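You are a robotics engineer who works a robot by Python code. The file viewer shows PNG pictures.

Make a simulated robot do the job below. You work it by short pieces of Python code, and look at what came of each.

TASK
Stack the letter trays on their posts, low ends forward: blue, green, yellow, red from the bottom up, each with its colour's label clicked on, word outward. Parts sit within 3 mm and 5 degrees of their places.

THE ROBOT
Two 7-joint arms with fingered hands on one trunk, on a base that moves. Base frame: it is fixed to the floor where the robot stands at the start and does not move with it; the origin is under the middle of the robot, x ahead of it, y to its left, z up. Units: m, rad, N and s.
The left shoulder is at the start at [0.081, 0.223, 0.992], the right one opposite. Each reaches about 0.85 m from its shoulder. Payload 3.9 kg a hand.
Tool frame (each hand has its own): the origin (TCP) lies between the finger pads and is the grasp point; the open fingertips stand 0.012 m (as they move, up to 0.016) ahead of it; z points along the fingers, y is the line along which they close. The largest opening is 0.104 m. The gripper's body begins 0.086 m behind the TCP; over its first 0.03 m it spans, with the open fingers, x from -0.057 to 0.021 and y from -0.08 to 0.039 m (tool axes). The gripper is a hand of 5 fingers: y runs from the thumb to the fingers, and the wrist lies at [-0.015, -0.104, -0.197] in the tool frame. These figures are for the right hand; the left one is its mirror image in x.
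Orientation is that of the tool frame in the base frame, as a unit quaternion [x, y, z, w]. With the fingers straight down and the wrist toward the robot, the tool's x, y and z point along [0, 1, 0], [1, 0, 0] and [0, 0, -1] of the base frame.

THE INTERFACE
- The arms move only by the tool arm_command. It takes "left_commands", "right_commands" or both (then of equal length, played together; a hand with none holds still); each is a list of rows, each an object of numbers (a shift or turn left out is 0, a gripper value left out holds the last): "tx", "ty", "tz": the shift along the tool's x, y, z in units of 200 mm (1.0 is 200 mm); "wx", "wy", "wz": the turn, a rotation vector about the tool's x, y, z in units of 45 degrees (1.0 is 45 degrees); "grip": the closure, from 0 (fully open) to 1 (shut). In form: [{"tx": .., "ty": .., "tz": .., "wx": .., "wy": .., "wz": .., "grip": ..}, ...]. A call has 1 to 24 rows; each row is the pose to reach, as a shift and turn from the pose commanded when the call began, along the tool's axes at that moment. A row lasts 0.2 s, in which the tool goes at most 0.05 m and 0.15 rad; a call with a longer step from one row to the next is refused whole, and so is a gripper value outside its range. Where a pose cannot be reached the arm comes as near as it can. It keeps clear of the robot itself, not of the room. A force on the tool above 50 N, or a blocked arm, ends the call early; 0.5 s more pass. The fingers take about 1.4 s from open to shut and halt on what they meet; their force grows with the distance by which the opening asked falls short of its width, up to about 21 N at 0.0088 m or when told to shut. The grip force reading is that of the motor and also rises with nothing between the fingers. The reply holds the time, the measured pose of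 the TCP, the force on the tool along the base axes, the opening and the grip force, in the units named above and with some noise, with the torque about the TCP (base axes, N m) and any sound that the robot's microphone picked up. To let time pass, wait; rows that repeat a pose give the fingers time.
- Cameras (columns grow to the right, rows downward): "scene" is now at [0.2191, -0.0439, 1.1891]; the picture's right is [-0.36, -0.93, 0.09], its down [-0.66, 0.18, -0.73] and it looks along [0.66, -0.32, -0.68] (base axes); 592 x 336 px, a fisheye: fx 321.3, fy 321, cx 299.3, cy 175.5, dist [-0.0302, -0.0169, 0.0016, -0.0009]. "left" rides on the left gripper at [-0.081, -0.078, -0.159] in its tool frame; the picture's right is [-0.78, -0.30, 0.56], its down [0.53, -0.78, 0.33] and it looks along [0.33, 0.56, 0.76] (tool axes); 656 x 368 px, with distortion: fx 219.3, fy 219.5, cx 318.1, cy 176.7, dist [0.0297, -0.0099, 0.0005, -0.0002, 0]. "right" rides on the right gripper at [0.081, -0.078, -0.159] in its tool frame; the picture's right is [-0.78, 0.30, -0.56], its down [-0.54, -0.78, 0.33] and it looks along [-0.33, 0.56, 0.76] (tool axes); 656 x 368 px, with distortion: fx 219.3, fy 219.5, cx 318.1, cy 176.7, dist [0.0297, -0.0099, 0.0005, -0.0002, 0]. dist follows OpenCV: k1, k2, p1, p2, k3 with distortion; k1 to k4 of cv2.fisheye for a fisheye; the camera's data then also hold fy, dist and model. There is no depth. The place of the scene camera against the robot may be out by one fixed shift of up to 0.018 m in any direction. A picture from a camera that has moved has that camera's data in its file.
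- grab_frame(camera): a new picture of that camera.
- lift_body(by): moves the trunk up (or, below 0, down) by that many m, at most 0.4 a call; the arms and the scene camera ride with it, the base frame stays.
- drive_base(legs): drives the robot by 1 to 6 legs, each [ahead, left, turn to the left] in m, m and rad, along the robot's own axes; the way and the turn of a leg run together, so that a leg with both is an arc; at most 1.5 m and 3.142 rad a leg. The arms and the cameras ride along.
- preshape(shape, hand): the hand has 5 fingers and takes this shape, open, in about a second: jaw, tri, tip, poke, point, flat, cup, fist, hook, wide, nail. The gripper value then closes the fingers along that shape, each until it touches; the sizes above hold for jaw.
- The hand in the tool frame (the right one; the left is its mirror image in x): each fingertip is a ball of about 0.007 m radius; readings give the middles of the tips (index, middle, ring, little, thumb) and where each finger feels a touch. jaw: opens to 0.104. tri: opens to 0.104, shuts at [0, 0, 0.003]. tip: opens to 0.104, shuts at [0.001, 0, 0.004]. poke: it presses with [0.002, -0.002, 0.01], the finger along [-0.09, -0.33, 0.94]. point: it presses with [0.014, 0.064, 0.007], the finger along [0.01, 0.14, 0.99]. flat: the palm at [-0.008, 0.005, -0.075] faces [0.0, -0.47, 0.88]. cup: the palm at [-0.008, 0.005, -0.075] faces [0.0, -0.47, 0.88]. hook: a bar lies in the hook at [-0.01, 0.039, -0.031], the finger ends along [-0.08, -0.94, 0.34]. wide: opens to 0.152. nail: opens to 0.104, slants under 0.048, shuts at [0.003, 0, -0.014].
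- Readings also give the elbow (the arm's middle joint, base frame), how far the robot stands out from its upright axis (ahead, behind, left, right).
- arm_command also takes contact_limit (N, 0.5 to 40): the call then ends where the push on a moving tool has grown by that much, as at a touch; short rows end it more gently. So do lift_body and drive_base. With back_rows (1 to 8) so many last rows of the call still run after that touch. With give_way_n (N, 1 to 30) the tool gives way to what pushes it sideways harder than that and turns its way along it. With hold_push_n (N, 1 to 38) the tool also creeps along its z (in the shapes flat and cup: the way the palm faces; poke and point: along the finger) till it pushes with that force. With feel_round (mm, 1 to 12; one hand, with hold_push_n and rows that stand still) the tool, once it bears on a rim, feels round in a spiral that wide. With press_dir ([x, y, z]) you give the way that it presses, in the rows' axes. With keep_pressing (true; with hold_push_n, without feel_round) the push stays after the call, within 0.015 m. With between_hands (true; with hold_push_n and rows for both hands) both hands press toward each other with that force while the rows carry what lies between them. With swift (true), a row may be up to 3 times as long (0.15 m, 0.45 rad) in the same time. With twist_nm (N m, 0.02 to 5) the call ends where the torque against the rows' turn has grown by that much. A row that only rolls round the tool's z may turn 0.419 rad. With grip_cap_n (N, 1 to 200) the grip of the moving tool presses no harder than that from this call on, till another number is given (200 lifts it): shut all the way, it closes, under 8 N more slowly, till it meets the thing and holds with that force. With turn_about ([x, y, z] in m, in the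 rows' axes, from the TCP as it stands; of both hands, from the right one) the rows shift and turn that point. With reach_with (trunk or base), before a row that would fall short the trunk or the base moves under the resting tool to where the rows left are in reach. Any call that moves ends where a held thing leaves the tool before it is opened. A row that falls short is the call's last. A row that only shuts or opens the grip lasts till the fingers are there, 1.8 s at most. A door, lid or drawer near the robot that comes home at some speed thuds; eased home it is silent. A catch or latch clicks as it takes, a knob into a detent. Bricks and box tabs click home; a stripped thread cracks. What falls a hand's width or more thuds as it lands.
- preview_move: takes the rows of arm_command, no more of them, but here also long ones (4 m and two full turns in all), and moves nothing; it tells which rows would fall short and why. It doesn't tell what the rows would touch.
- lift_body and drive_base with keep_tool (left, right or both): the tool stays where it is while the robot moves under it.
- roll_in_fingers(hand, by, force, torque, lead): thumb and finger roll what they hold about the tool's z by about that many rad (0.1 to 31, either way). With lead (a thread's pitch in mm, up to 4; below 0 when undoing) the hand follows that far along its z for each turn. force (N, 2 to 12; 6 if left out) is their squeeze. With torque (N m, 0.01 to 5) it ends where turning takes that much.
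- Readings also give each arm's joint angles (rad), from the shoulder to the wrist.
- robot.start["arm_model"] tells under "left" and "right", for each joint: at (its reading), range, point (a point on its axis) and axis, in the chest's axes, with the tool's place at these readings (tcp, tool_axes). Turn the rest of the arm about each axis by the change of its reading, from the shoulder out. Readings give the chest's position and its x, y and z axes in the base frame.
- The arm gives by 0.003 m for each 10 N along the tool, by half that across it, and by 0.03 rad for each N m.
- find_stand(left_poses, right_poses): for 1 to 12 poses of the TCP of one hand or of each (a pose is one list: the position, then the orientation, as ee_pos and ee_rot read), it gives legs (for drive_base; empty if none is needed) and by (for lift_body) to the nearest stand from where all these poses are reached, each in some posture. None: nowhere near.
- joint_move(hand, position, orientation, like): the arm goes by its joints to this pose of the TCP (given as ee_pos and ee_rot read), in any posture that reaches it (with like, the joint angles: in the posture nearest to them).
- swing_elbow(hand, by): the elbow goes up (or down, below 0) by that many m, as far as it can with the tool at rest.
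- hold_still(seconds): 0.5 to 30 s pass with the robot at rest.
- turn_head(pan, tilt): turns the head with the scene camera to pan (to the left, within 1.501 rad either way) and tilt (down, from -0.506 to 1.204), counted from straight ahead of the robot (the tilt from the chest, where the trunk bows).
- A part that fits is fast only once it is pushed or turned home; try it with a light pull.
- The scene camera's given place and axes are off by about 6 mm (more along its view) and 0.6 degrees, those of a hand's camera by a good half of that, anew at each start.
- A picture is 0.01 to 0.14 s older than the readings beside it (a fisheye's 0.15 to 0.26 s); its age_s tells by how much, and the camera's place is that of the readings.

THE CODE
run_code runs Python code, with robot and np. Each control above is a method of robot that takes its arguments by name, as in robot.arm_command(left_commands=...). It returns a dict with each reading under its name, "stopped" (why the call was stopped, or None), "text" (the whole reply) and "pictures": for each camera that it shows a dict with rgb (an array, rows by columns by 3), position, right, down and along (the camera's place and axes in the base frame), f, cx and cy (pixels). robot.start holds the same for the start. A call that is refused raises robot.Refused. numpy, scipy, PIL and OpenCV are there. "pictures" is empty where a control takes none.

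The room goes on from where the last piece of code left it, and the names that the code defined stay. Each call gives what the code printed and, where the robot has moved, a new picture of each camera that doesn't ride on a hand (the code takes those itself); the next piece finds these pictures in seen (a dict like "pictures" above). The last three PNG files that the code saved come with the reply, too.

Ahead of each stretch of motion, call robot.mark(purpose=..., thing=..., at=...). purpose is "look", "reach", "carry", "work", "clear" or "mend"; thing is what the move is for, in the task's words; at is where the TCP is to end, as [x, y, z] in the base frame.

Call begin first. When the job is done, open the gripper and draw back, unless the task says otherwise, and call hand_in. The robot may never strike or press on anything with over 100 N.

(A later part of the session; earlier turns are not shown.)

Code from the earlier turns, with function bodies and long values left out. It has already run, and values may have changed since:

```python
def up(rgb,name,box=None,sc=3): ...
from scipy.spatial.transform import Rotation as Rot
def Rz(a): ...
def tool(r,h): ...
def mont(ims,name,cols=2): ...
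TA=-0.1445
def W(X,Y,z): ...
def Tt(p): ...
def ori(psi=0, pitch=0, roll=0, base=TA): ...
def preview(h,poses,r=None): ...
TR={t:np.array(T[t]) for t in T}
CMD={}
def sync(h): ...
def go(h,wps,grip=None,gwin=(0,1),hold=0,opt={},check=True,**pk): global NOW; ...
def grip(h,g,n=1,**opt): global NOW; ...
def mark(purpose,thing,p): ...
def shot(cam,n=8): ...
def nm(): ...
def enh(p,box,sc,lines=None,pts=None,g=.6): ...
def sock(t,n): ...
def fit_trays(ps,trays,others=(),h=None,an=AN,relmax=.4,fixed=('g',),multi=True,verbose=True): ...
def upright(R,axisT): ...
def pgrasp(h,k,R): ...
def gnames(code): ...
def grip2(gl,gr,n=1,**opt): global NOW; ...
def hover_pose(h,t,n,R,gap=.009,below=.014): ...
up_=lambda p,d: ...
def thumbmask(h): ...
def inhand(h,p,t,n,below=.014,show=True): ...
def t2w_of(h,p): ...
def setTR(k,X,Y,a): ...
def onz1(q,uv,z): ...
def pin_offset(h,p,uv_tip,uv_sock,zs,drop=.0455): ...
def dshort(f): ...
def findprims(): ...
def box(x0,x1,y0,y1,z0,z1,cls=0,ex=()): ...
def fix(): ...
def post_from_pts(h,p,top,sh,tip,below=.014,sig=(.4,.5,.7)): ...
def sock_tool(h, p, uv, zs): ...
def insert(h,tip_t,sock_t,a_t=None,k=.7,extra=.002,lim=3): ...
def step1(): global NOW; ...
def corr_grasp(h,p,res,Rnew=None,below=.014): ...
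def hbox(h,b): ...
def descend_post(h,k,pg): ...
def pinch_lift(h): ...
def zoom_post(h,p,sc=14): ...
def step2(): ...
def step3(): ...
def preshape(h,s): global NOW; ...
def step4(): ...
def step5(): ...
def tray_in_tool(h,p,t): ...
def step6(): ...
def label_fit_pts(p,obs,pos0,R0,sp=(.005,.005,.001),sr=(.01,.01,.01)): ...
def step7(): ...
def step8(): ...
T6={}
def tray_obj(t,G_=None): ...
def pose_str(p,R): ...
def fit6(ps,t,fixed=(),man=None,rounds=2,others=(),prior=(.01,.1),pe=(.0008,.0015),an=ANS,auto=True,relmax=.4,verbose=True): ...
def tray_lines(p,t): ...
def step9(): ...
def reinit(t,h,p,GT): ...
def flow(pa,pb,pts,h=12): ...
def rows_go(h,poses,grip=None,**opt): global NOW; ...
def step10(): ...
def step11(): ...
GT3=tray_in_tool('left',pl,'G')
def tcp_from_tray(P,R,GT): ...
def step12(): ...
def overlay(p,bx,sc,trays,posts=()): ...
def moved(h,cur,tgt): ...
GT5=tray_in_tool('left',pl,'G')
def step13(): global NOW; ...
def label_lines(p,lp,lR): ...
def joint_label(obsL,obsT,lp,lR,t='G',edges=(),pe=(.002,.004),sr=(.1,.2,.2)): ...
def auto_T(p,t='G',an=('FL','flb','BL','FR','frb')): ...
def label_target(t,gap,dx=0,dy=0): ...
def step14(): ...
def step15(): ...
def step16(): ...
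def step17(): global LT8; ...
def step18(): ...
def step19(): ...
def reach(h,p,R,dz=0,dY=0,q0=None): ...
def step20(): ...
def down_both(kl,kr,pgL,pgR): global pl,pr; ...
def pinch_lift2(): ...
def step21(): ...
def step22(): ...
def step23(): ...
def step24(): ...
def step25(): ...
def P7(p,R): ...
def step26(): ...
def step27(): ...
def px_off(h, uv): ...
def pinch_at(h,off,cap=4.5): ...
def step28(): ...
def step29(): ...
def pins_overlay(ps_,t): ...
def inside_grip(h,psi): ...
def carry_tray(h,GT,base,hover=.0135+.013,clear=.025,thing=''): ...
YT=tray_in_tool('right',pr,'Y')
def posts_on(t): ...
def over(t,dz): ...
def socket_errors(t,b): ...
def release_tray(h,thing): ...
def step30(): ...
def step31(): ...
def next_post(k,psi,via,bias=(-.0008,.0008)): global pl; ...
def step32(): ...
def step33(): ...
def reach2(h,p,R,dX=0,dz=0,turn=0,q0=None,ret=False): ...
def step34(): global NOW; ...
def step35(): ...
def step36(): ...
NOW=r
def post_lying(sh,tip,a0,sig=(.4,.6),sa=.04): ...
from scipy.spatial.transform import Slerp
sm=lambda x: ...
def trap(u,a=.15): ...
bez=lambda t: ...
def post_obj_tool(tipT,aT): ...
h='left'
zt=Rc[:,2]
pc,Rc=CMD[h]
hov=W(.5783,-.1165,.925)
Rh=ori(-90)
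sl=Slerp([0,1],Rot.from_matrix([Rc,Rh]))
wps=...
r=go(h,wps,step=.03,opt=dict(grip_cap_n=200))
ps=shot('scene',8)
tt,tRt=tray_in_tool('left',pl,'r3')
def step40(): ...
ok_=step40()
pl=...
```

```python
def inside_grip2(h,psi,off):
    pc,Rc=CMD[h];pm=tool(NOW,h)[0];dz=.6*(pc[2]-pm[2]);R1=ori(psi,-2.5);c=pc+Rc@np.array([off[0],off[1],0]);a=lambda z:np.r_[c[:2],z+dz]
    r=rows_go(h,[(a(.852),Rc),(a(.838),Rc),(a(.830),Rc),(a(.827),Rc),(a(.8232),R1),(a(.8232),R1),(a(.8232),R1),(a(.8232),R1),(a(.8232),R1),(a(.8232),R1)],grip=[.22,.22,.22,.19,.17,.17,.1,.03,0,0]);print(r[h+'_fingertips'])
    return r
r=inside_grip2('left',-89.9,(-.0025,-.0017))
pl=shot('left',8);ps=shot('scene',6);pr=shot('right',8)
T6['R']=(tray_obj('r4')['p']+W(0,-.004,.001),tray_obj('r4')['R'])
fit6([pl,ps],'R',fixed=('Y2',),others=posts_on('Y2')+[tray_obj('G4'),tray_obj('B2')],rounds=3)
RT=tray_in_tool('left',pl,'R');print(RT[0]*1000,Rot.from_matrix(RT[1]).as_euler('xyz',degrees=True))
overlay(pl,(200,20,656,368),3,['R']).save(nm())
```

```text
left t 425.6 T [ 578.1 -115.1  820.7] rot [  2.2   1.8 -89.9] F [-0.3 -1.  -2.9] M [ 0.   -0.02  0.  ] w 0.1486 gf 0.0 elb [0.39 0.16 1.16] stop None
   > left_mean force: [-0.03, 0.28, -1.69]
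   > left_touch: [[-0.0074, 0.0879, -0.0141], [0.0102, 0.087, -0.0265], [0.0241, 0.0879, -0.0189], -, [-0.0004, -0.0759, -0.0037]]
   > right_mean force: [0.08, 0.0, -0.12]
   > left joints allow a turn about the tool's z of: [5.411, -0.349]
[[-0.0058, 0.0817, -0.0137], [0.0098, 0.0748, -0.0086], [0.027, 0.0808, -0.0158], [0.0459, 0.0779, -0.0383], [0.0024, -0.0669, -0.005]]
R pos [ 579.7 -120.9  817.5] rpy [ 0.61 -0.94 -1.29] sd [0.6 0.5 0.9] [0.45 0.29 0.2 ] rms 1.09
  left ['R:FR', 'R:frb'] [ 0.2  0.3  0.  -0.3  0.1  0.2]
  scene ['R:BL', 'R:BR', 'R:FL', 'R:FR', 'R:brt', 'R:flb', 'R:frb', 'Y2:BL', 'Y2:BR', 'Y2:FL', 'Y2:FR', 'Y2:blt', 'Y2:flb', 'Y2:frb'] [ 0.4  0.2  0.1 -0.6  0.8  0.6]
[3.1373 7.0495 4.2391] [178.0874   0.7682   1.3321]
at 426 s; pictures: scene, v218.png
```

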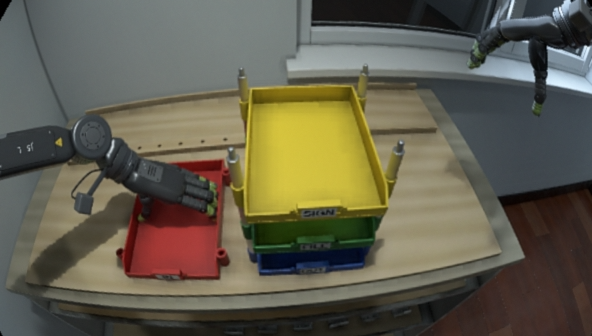

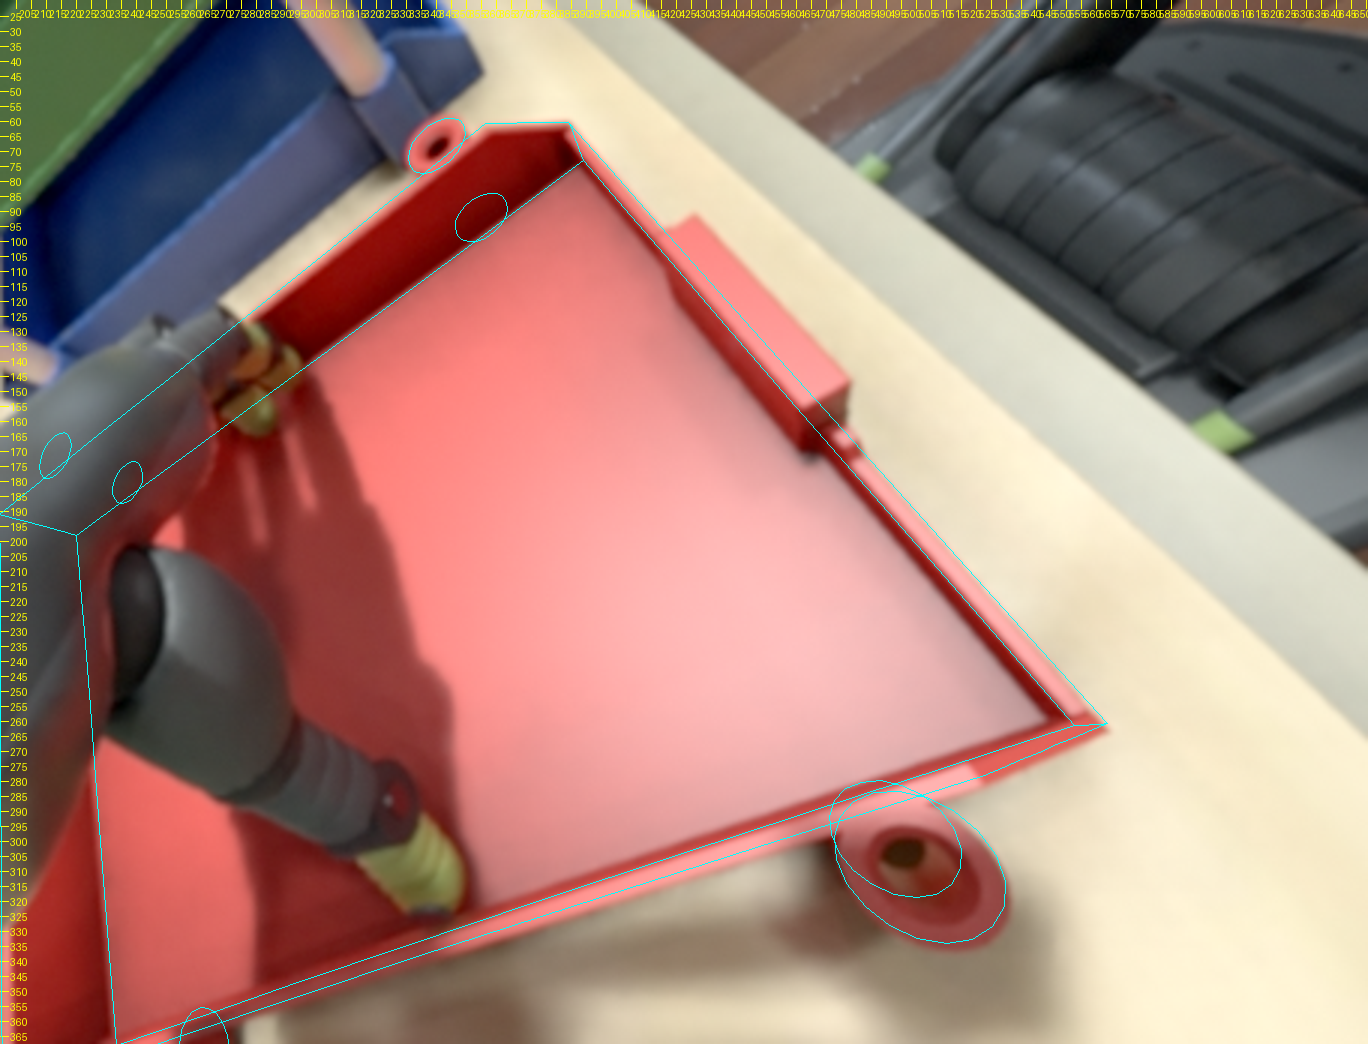

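```python
ok_=carry_tray('left',RT,'Y2',thing='red tray onto the yellow tray posts')
if ok_:
    pl=shot('left',8);pr=shot('right',8);ps=shot('scene',8)
    reinit('R','left',pl,RT)
    OTH=posts_on('Y2')+[tray_obj('G4'),tray_obj('B2')]
    fit6([pl,pr,ps],'R',fixed=('Y2',),others=OTH,rounds=3)
    socket_errors('R','Y2')
    overlay(pl,(200,20,656,368),3,['R'],posts_on('Y2')).save(nm());overlay(pr,(0,0,300,200),4,['R','Y2'],posts_on('Y2')).save(nm());overlay(ps,(200,10,430,260),5,['R','Y2'],posts_on('Y2')).save(nm())
```

```text
21 [0.823 0.836 0.856 0.88  0.909 0.94  0.971 1.002 1.031 1.056 1.075 1.088 1.093 1.093 1.093 1.093 1.093 1.091 1.087 1.083 1.081] [0.    0.    0.    0.    0.    0.    0.    0.    0.    0.    0.    0.007 0.024 0.051 0.082 0.117 0.152 0.184 0.21  0.228 0.234]
every row is in reach
left fingertips at the last pose, as now bent (base frame): [[0.5, -0.508, 1.096], [0.516, -0.505, 1.092], [0.532, -0.514, 1.098], [0.551,
left t 430.4 T [ 576.4 -348.3 1082.7] rot [  1.4   2.  -90.5] F [-0.1  0.5 -2.1] M [0.02 0.01 0.02] w 0.1478 gf 0.0 elb [0.42 0.   1.3 ] stop None
   > left_touch: [-, [0.0111, 0.0888, -0.0277], [0.0253, 0.0904, -0.0201], -, [-0.005, -0.0734, -0.0017]]
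   > left joints allow a turn about the tool's z of: [1.222, -0.873]
[[-0.0066, 0.0818, -0.0137], [0.0109, 0.0786, -0.0105], [0.029, 0.0831, -0.0165], [0.0459, 0.0779, -0.0383], [-0.0006, -0.0634, -0.0033]]
R pos [ 574.7 -359.9 1078.7] rpy [-1.85  0.55 -0.37] sd [0.6 0.4 0.6] [0.25 0.16 0.18] rms 1.70
  left ['R:FR', 'R:frb', 'Y2:BL'] [ 0.6 -0.9  1.   0.9  0.1  1.1]
  right ['Y2:BR', 'Y2:FR', 'Y2:brt', 'Y2:frb'] [ 0.   0.7 -0.4 -1.4 -0.9  0.3]
  scene ['R:BL', 'R:BR', 'R:FL', 'R:FR', 'R:blt', 'R:frb', 'Y2:FL', 'Y2:FR', 'Y2:flb', 'Y2:frb'] [ 0.6  0.1  0.1 -0.6  0.5 -0.5]
BL [-5.8 -0.9 20.6] BR [-0.5 -0.9 26.6] FL [-5.9 -5.8 22.3] FR [-0.6 -5.8 28.2]
at 430 s; pictures: scene, v219.png, v220.png, v221.png
```

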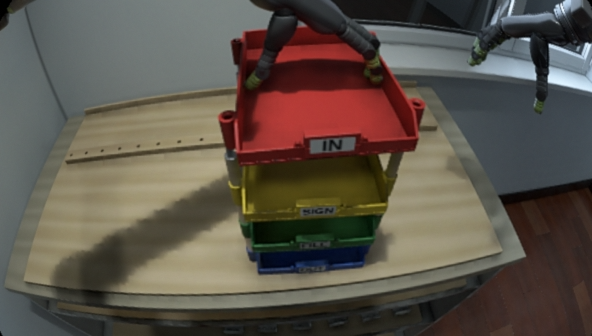

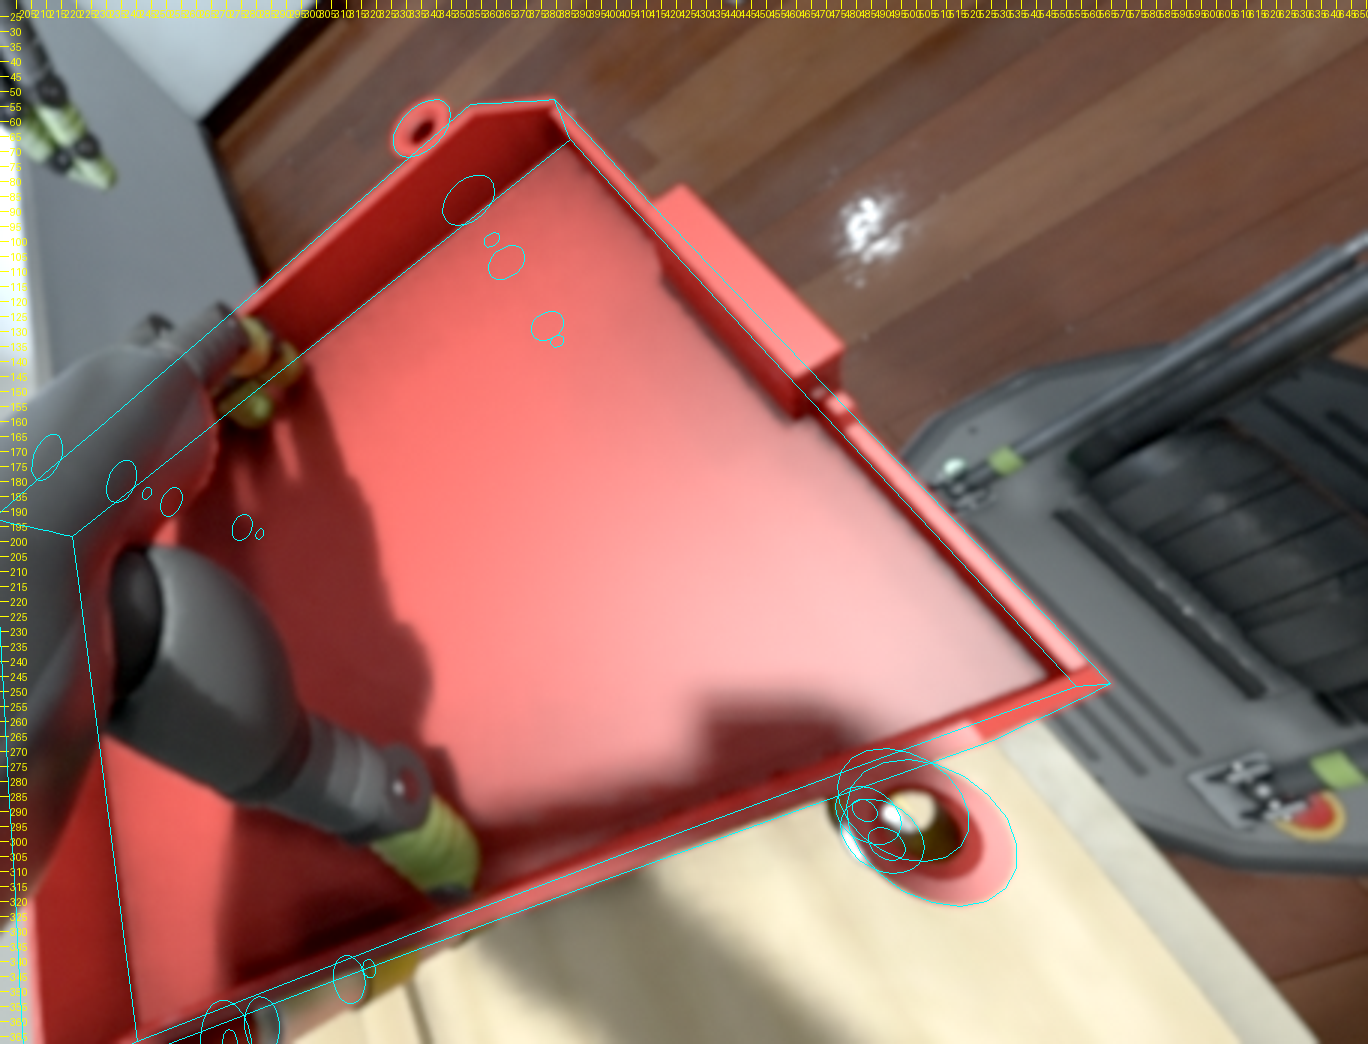

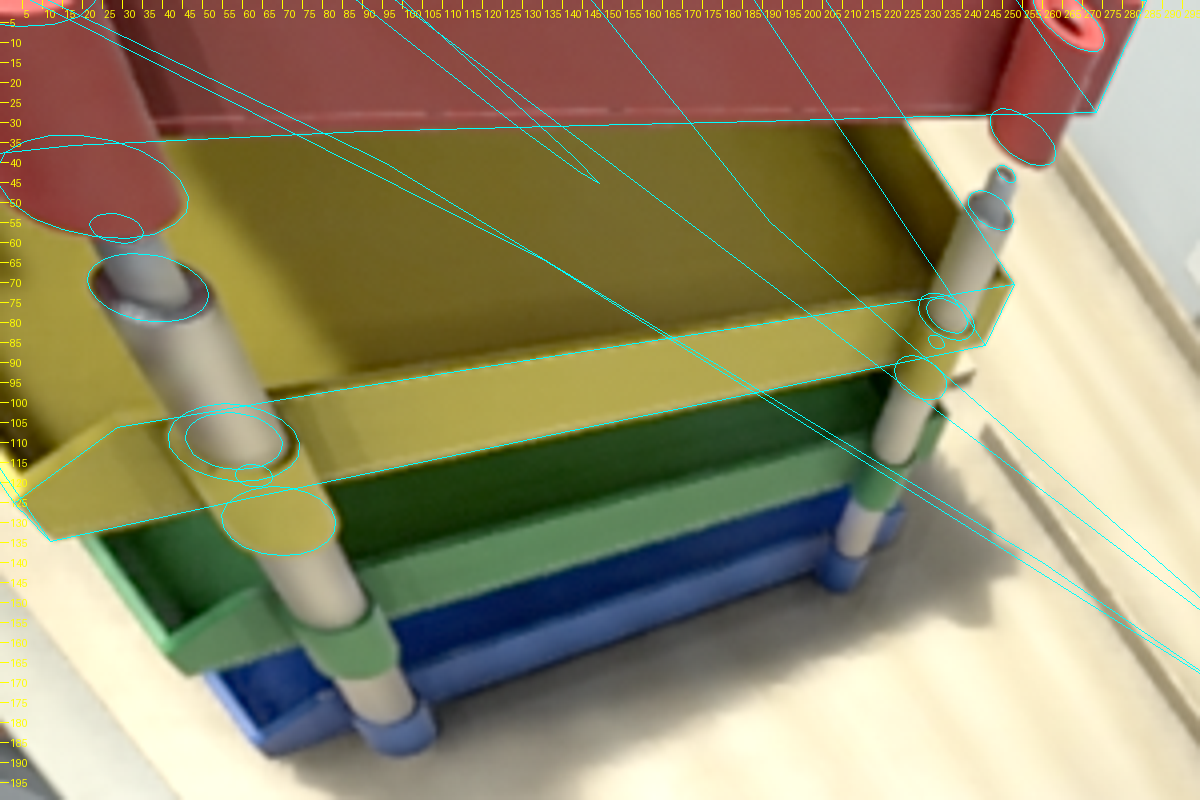

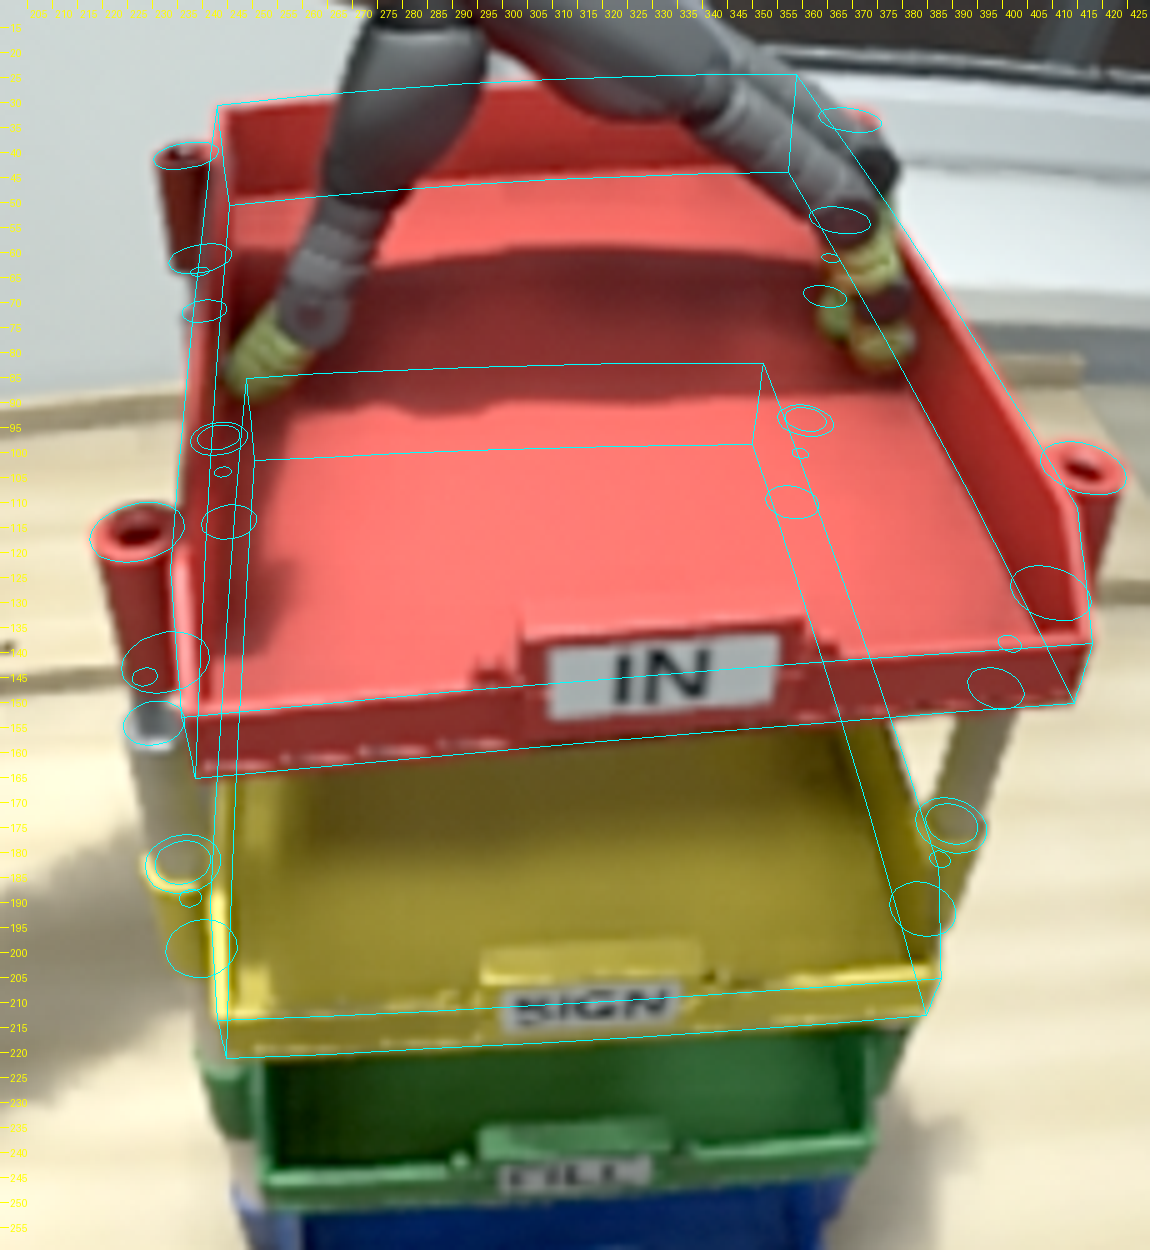

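```python
RT=tray_in_tool('left',pl,'R');print(RT[0]*1000,Rot.from_matrix(RT[1]).as_euler('xyz',degrees=True))
r=go('left',[moved('left',T6['R'],over('Y2',.018))],step=.005)
pl=shot('left',8);pr=shot('right',8);ps=shot('scene',8)
reinit('R','left',pl,RT)
fit6([pl,pr,ps],'R',fixed=('Y2',),others=OTH,rounds=3)
socket_errors('R','Y2')
mont([overlay(ps,(210,105,256,195),9,['R'],posts_on('Y2')),overlay(ps,(220,30,266,85),12,['R'],posts_on('Y2')),overlay(pl,(460,255,550,335),8,['R'],posts_on('Y2'))],nm(),3)
mont([overlay(pr,(0,10,90,130),7,['R'],posts_on('Y2')),overlay(pr,(215,0,290,95),9,['R'],posts_on('Y2'))],nm(),2)
```

```text
[1.1216 8.942  3.198 ] [176.0983  -0.2012  -0.0731]
left t 431.8 T [ 577.4 -347.2 1078.4] rot [  3.1   2.8 -92.1] F [-0.1 -0.1 -2. ] M [ 0.02 -0.02 -0.01] w 0.1478 gf 0.2 elb [ 0.42 -0.    1.3 ] stop None
   > left_touch: [-, [0.0113, 0.0891, -0.028], [0.0253, 0.0896, -0.0207], -, [-0.0057, -0.0727, -0.0016]]
   > left joints allow a turn about the tool's z of: [1.222, -0.873]
R pos [ 578.  -357.2 1073.8] rpy [-0.64 -0.26 -2.23] sd [0.5 0.3 0.5] [0.23 0.15 0.17] rms 1.63
  left ['R:FR', 'R:frb'] [ 0.8 -1.5 -0.4  0.7  0.4  0.1]
  right ['R:BR', 'Y2:BR', 'Y2:FR', 'Y2:brt', 'Y2:frb'] [ 0.   0.8 -0.3 -1.4 -0.9  0.5]
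  scene ['R:BL', 'R:BR', 'R:FL', 'R:FR', 'R:blt', 'R:flb', 'R:frb', 'Y2:FL', 'Y2:FR', 'Y2:flb', 'Y2:frb'] [ 0.4  0.2  0.2 -0.2  0.4 -0.7]
BL [ 0.4 -1.  18.9] BR [-0.3 -1.  20.9] FL [ 0.5 -0.3 18.1] FR [-0.3 -0.3 20.2]
at 432 s; pictures: scene, v223.png
```

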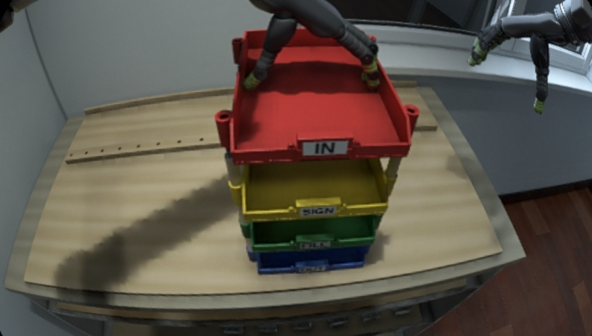

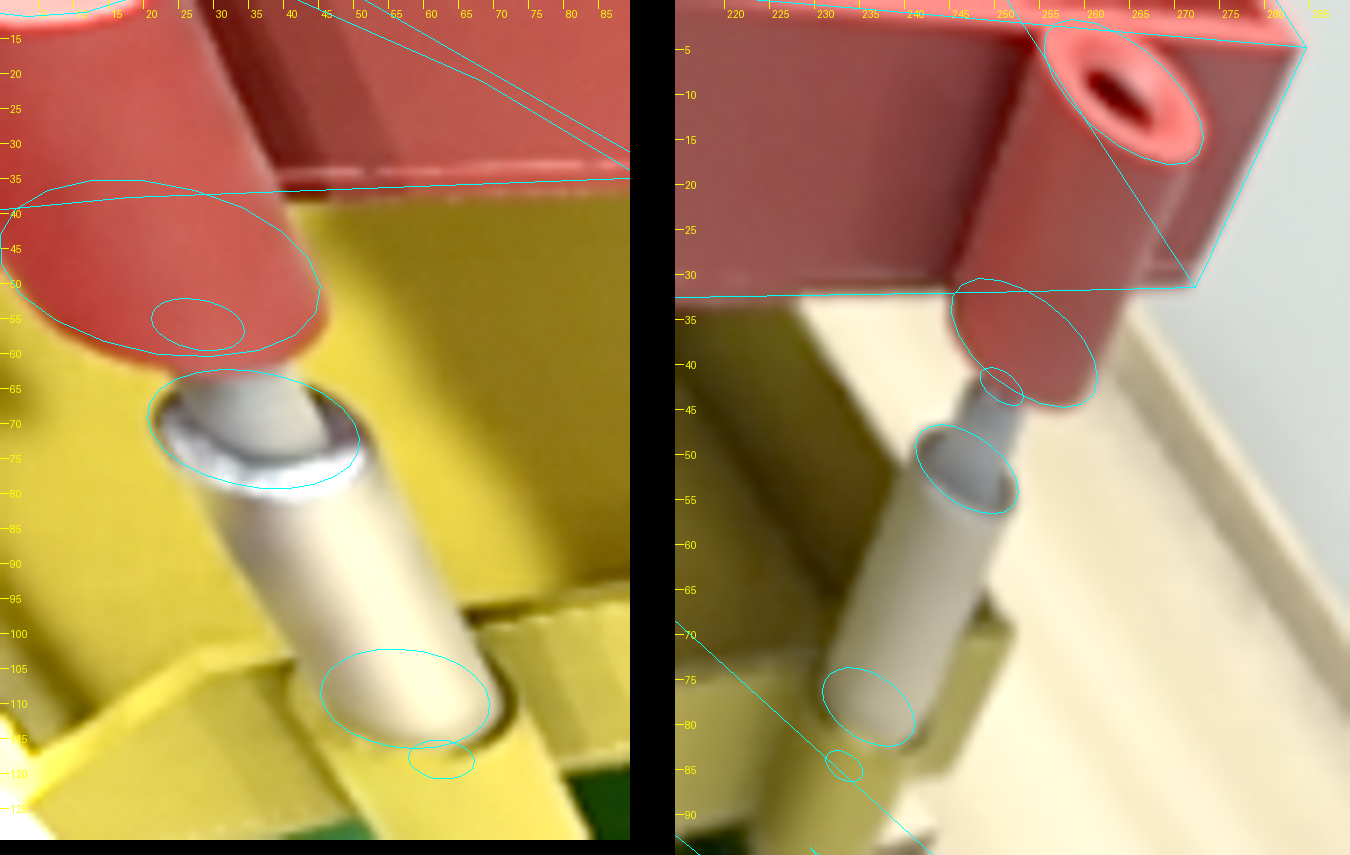

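```python
RT=tray_in_tool('left',pl,'R')
a_=moved('left',T6['R'],over('Y2',.0150));b_=moved('left',T6['R'],over('Y2',-.005))
mark('carry','red tray onto the yellow tray posts',b_[0])
r=go('left',[a_,b_],step=.004,opt=dict(contact_limit=7))
pl=shot('left',8);pr=shot('right',8);ps=shot('scene',8)
reinit('R','left',pl,RT)
fit6([pl,pr,ps],'R',fixed=('Y2',),others=OTH,rounds=3)
socket_errors('R','Y2')
enh(pr,(0,0,300,200),4).save(nm());enh(ps,(200,20,430,280),4).save(nm());enh(pl,(220,230,560,368),4).save(nm())
```

```text
left t 434.2 T [ 577.7 -347.9 1068.3] rot [  3.1   2.4 -90.4] F [ 0.9 -0.4 10.2] M [ 0.49 -0.11  0.71] w 0.1515 gf 0.1 elb [ 0.43 -0.    1.29] stop stopped in row 8 (left hand): the force on the tool changed by as much as was asked; the commanded pose now lies on the row's line, as far along as the tool got
   > left_touch: [[-0.011, 0.0841, -0.0143], [0.0152, 0.0933, -0.0209], -, -, [-0.0046, -0.0856, -0.0139]]
   > left joints allow a turn about the tool's z of: [1.222, -0.873]
   > stopped in row 8 (left hand): the force on the tool changed by as much as was asked; the commanded pose now lies on the row's line, as far along as the tool got
R pos [ 577.2 -357.8 1063.1] rpy [ 2.01 -0.51 -4.11] sd [1.7 1.4 2.1] [0.68 0.71 0.55] rms 1.99
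  left ['R:FR'] [-1.9  0.   0.1 -0.  -0.5 -0.3]
  right ['Y2:FR'] [-0.3  3.2 -0.1 -0.5 -0.2 -0.7]
  scene ['R:BR', 'R:FL', 'R:FR', 'R:brt', 'Y2:FL', 'Y2:FR', 'Y2:flb'] [ 0.9 -2.1 -0.1  2.1  1.4 -0.3]
BL [ 2.5 -4.6 12.8] BR [-4.2 -4.1  6.4] FL [ 2.9  1.6 11.3] FR [-3.8  2.1  4.9]
at 435 s; pictures: scene, v224.png, v225.png, v226.png
```

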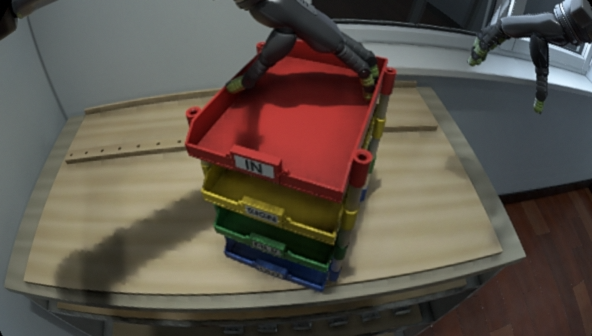

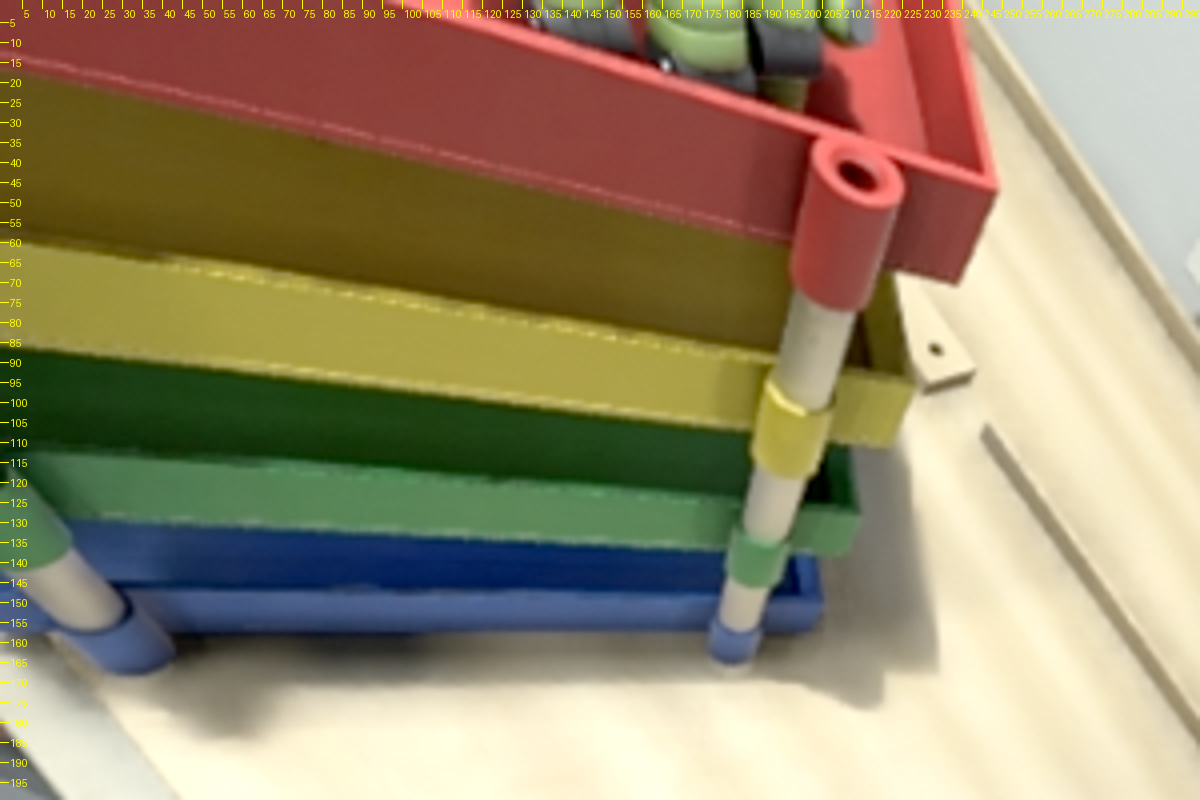

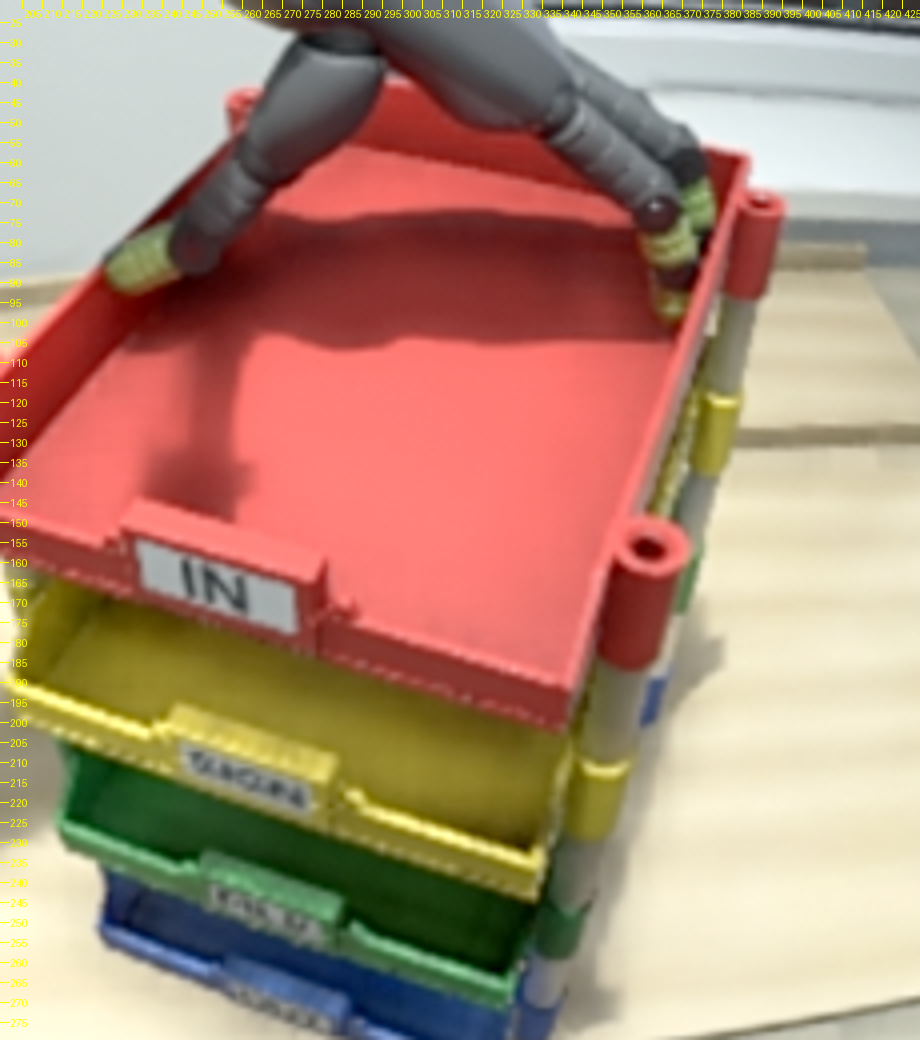

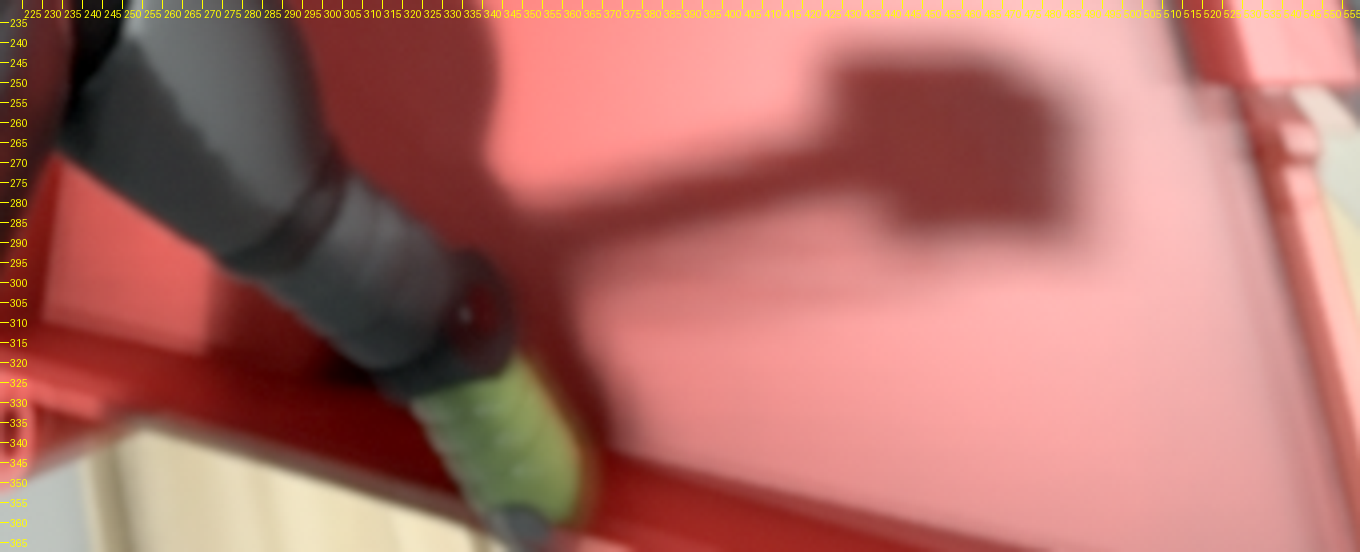

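```python
print(NOW['text'])
pl=shot('left',8);pr=shot('right',8);ps=shot('scene',12)
up(pl['rgb'],nm(),sc=2);up(pr['rgb'],nm(),sc=2);enh(ps,(170,20,420,310),4,g=.7).save(nm())
```

```text
clock: 434.2
left_ee_pos: [0.5216, -0.4275, 1.0683]
left_ee_rot: [0.997, -0.076, 0.006, -0.03]
left_wrist_force: [0.8, -0.5, 10.2]
left_wrist_torque: [0.47, -0.18, 0.71]
left_width: 0.1515
left_gripper_force: 0.1
left_shape: wide
left_fingertips: [[-0.0056, 0.0787, -0.0123], [0.0169, 0.0881, -0.0191], [0.0308, 0.09, -0.021], [0.0459, 0.0779, -0.0383], [-0.006, -0.083, -0.015]]
left_touch: [[-0.011, 0.0841, -0.0143], [0.0152, 0.0933, -0.0209], -, -, [-0.0046, -0.0856, -0.0139]]
left_joint angles: [2.293, 0.237, -1.976, 1.44, -0.585, 0.967, 2.468]
left_elbow: [0.4208, -0.0625, 1.2934]
right_ee_pos: [0.4674, -0.7142, 1.1013]
right_ee_rot: [0.596, 0.803, 0.0, 0.003]
right_wrist_force: [0.1, -0.2, 0.5]
right_wrist_torque: [-0.01, -0.01, 0.01]
right_width: 0.1097
right_gripper_force: 0.2
right_shape: wide
right_fingertips: [[0.0067, 0.0606, 0.0016], [-0.0109, 0.061, 0.0022], [-0.0266, 0.0609, -0.0005], [-0.0441, 0.0606, -0.0214], [0.0003, -0.0634, 0.0]]
right_joint angles: [2.149, 1.342, -1.511, 1.848, 1.754, -1.405, 0.122]
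right_elbow: [0.1217, -0.8497, 1.1568]
left joints allow a turn about the tool's z of: [1.222, -0.873]
trunk travel left (down, up): [-0.231, 0.161]
robot x, y, heading: [0.0806, -0.3015, -0.147]
stands out: [0.524, 0.403, 0.354, 0.605]
chest position: [0.0781, -0.302, 1.1153]
chest axes: [[0.9854, -0.1427, -0.0929], [0.1435, 0.9896, 0.0019], [0.0916, -0.0152, 0.9957]]
head pan, tilt: [-0.101, 0.759]
stopped in row 8 (left hand): the force on the tool changed by as much as was asked; the commanded pose now lies on the row's line, as far along as the tool got
at 435 s; pictures: v227.png, v228.png, v229.png
```

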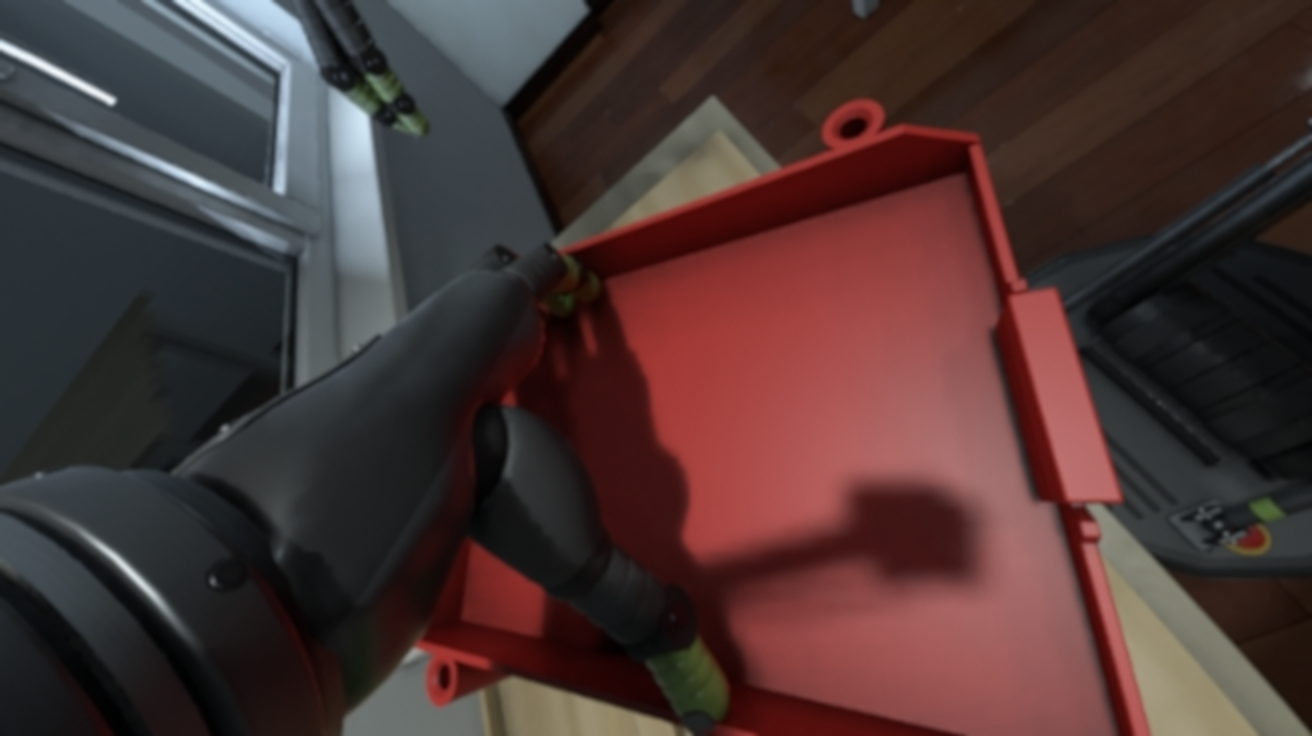

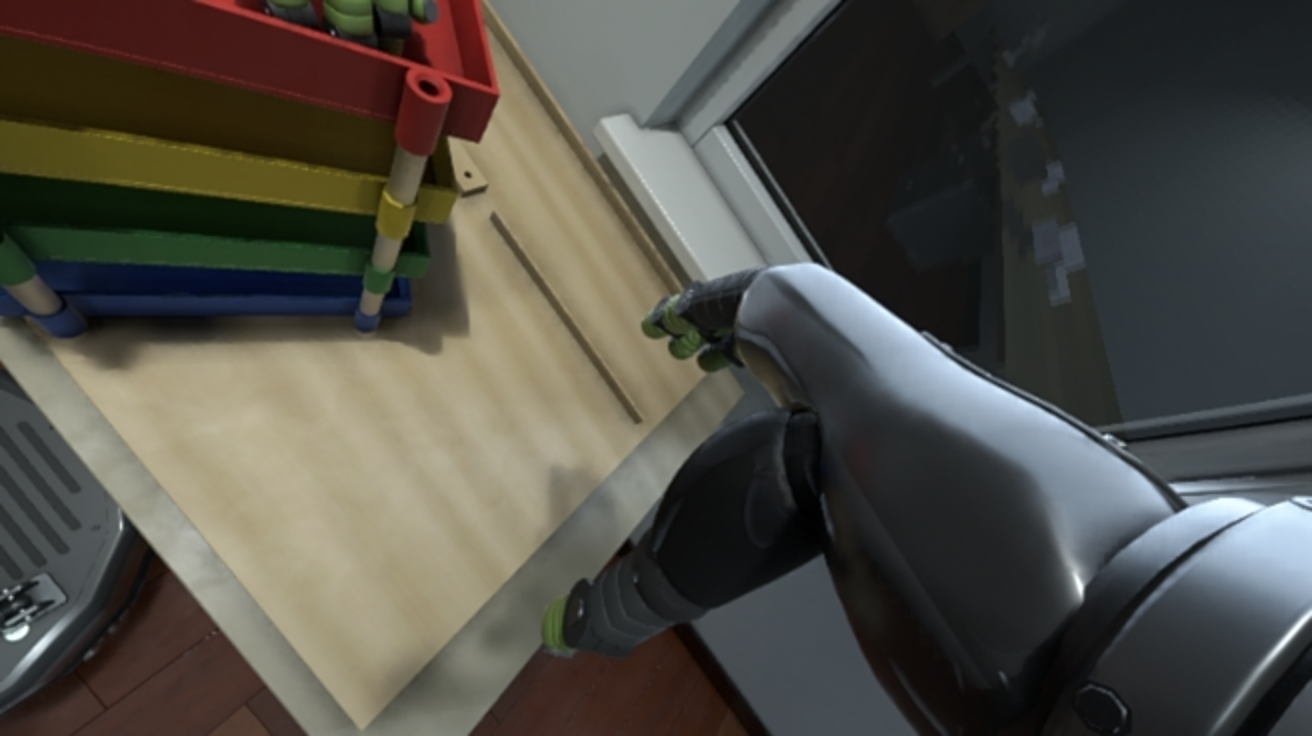

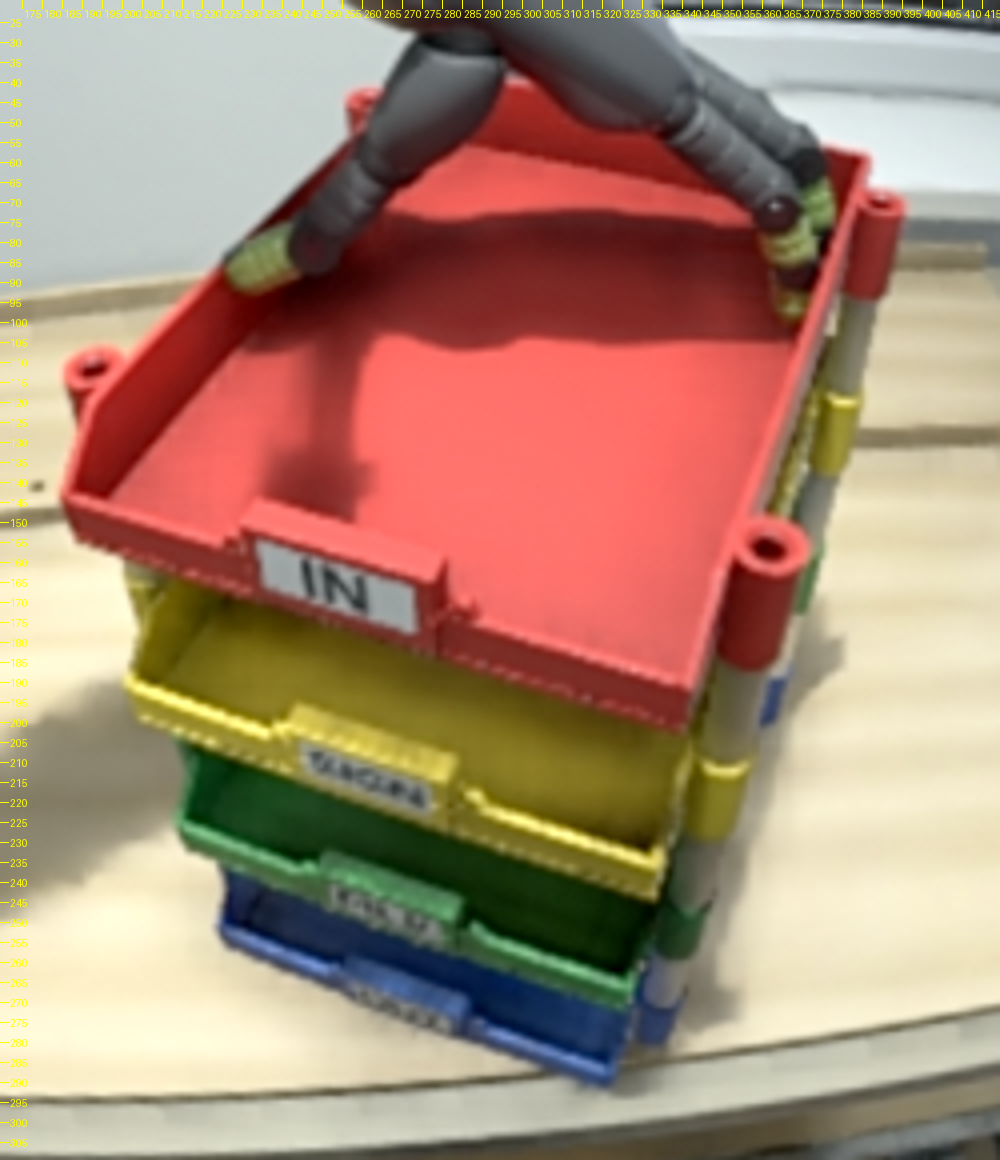

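```python
T6['R']=(W(.555,-.345,1.0545),Rz(TA+np.radians(-28)))
fit6([pl,pr,ps],'R',fixed=(),others=[],rounds=2,man=[{'FR':(426.5,62.5),'BL':(220.3,339)},{'BR':(214.3,43)},{'FL':(193.3,111.5),'FR':(362.3,156.3),'BR':(390,70),'BL':(261,44.5)}],prior=(.03,.2))
Pr,Rr=T6['R'];yw=np.arctan2(Rr[1,0],Rr[0,0])
for k,z in(('B3',.8142),('G5',.8942),('Y3',.9742)):
    T6[k]=(np.r_[Pr[:2],z],Rz(yw))
overlay(ps,(170,20,420,310),4,['R','Y3','G5','B3']).save(nm());overlay(pr,(0,0,280,190),5,['R','Y3','G5','B3']).save(nm())
```

```text
R pos [ 566.7 -343.4 1054.6] rpy [  0.19  -0.1  -27.  ] sd [0.8 0.7 0.8] [0.28 0.22 0.27] rms 1.47
  left ['R:BL', 'R:FR', 'R:frb'] [ 0.4  0.4 -0.9 -0.   0.2  5.9]
  right ['R:BR', 'R:brt'] [-0.2  0.4 -0.  -0.3 -0.1 -0.1]
  scene ['R:BL', 'R:BR', 'R:FL', 'R:FR', 'R:brt', 'R:flb'] [ 0.5 -0.5  0.5 -0.2 -0.2 -2.6]
at 435 s; pictures: v230.png, v231.png
```

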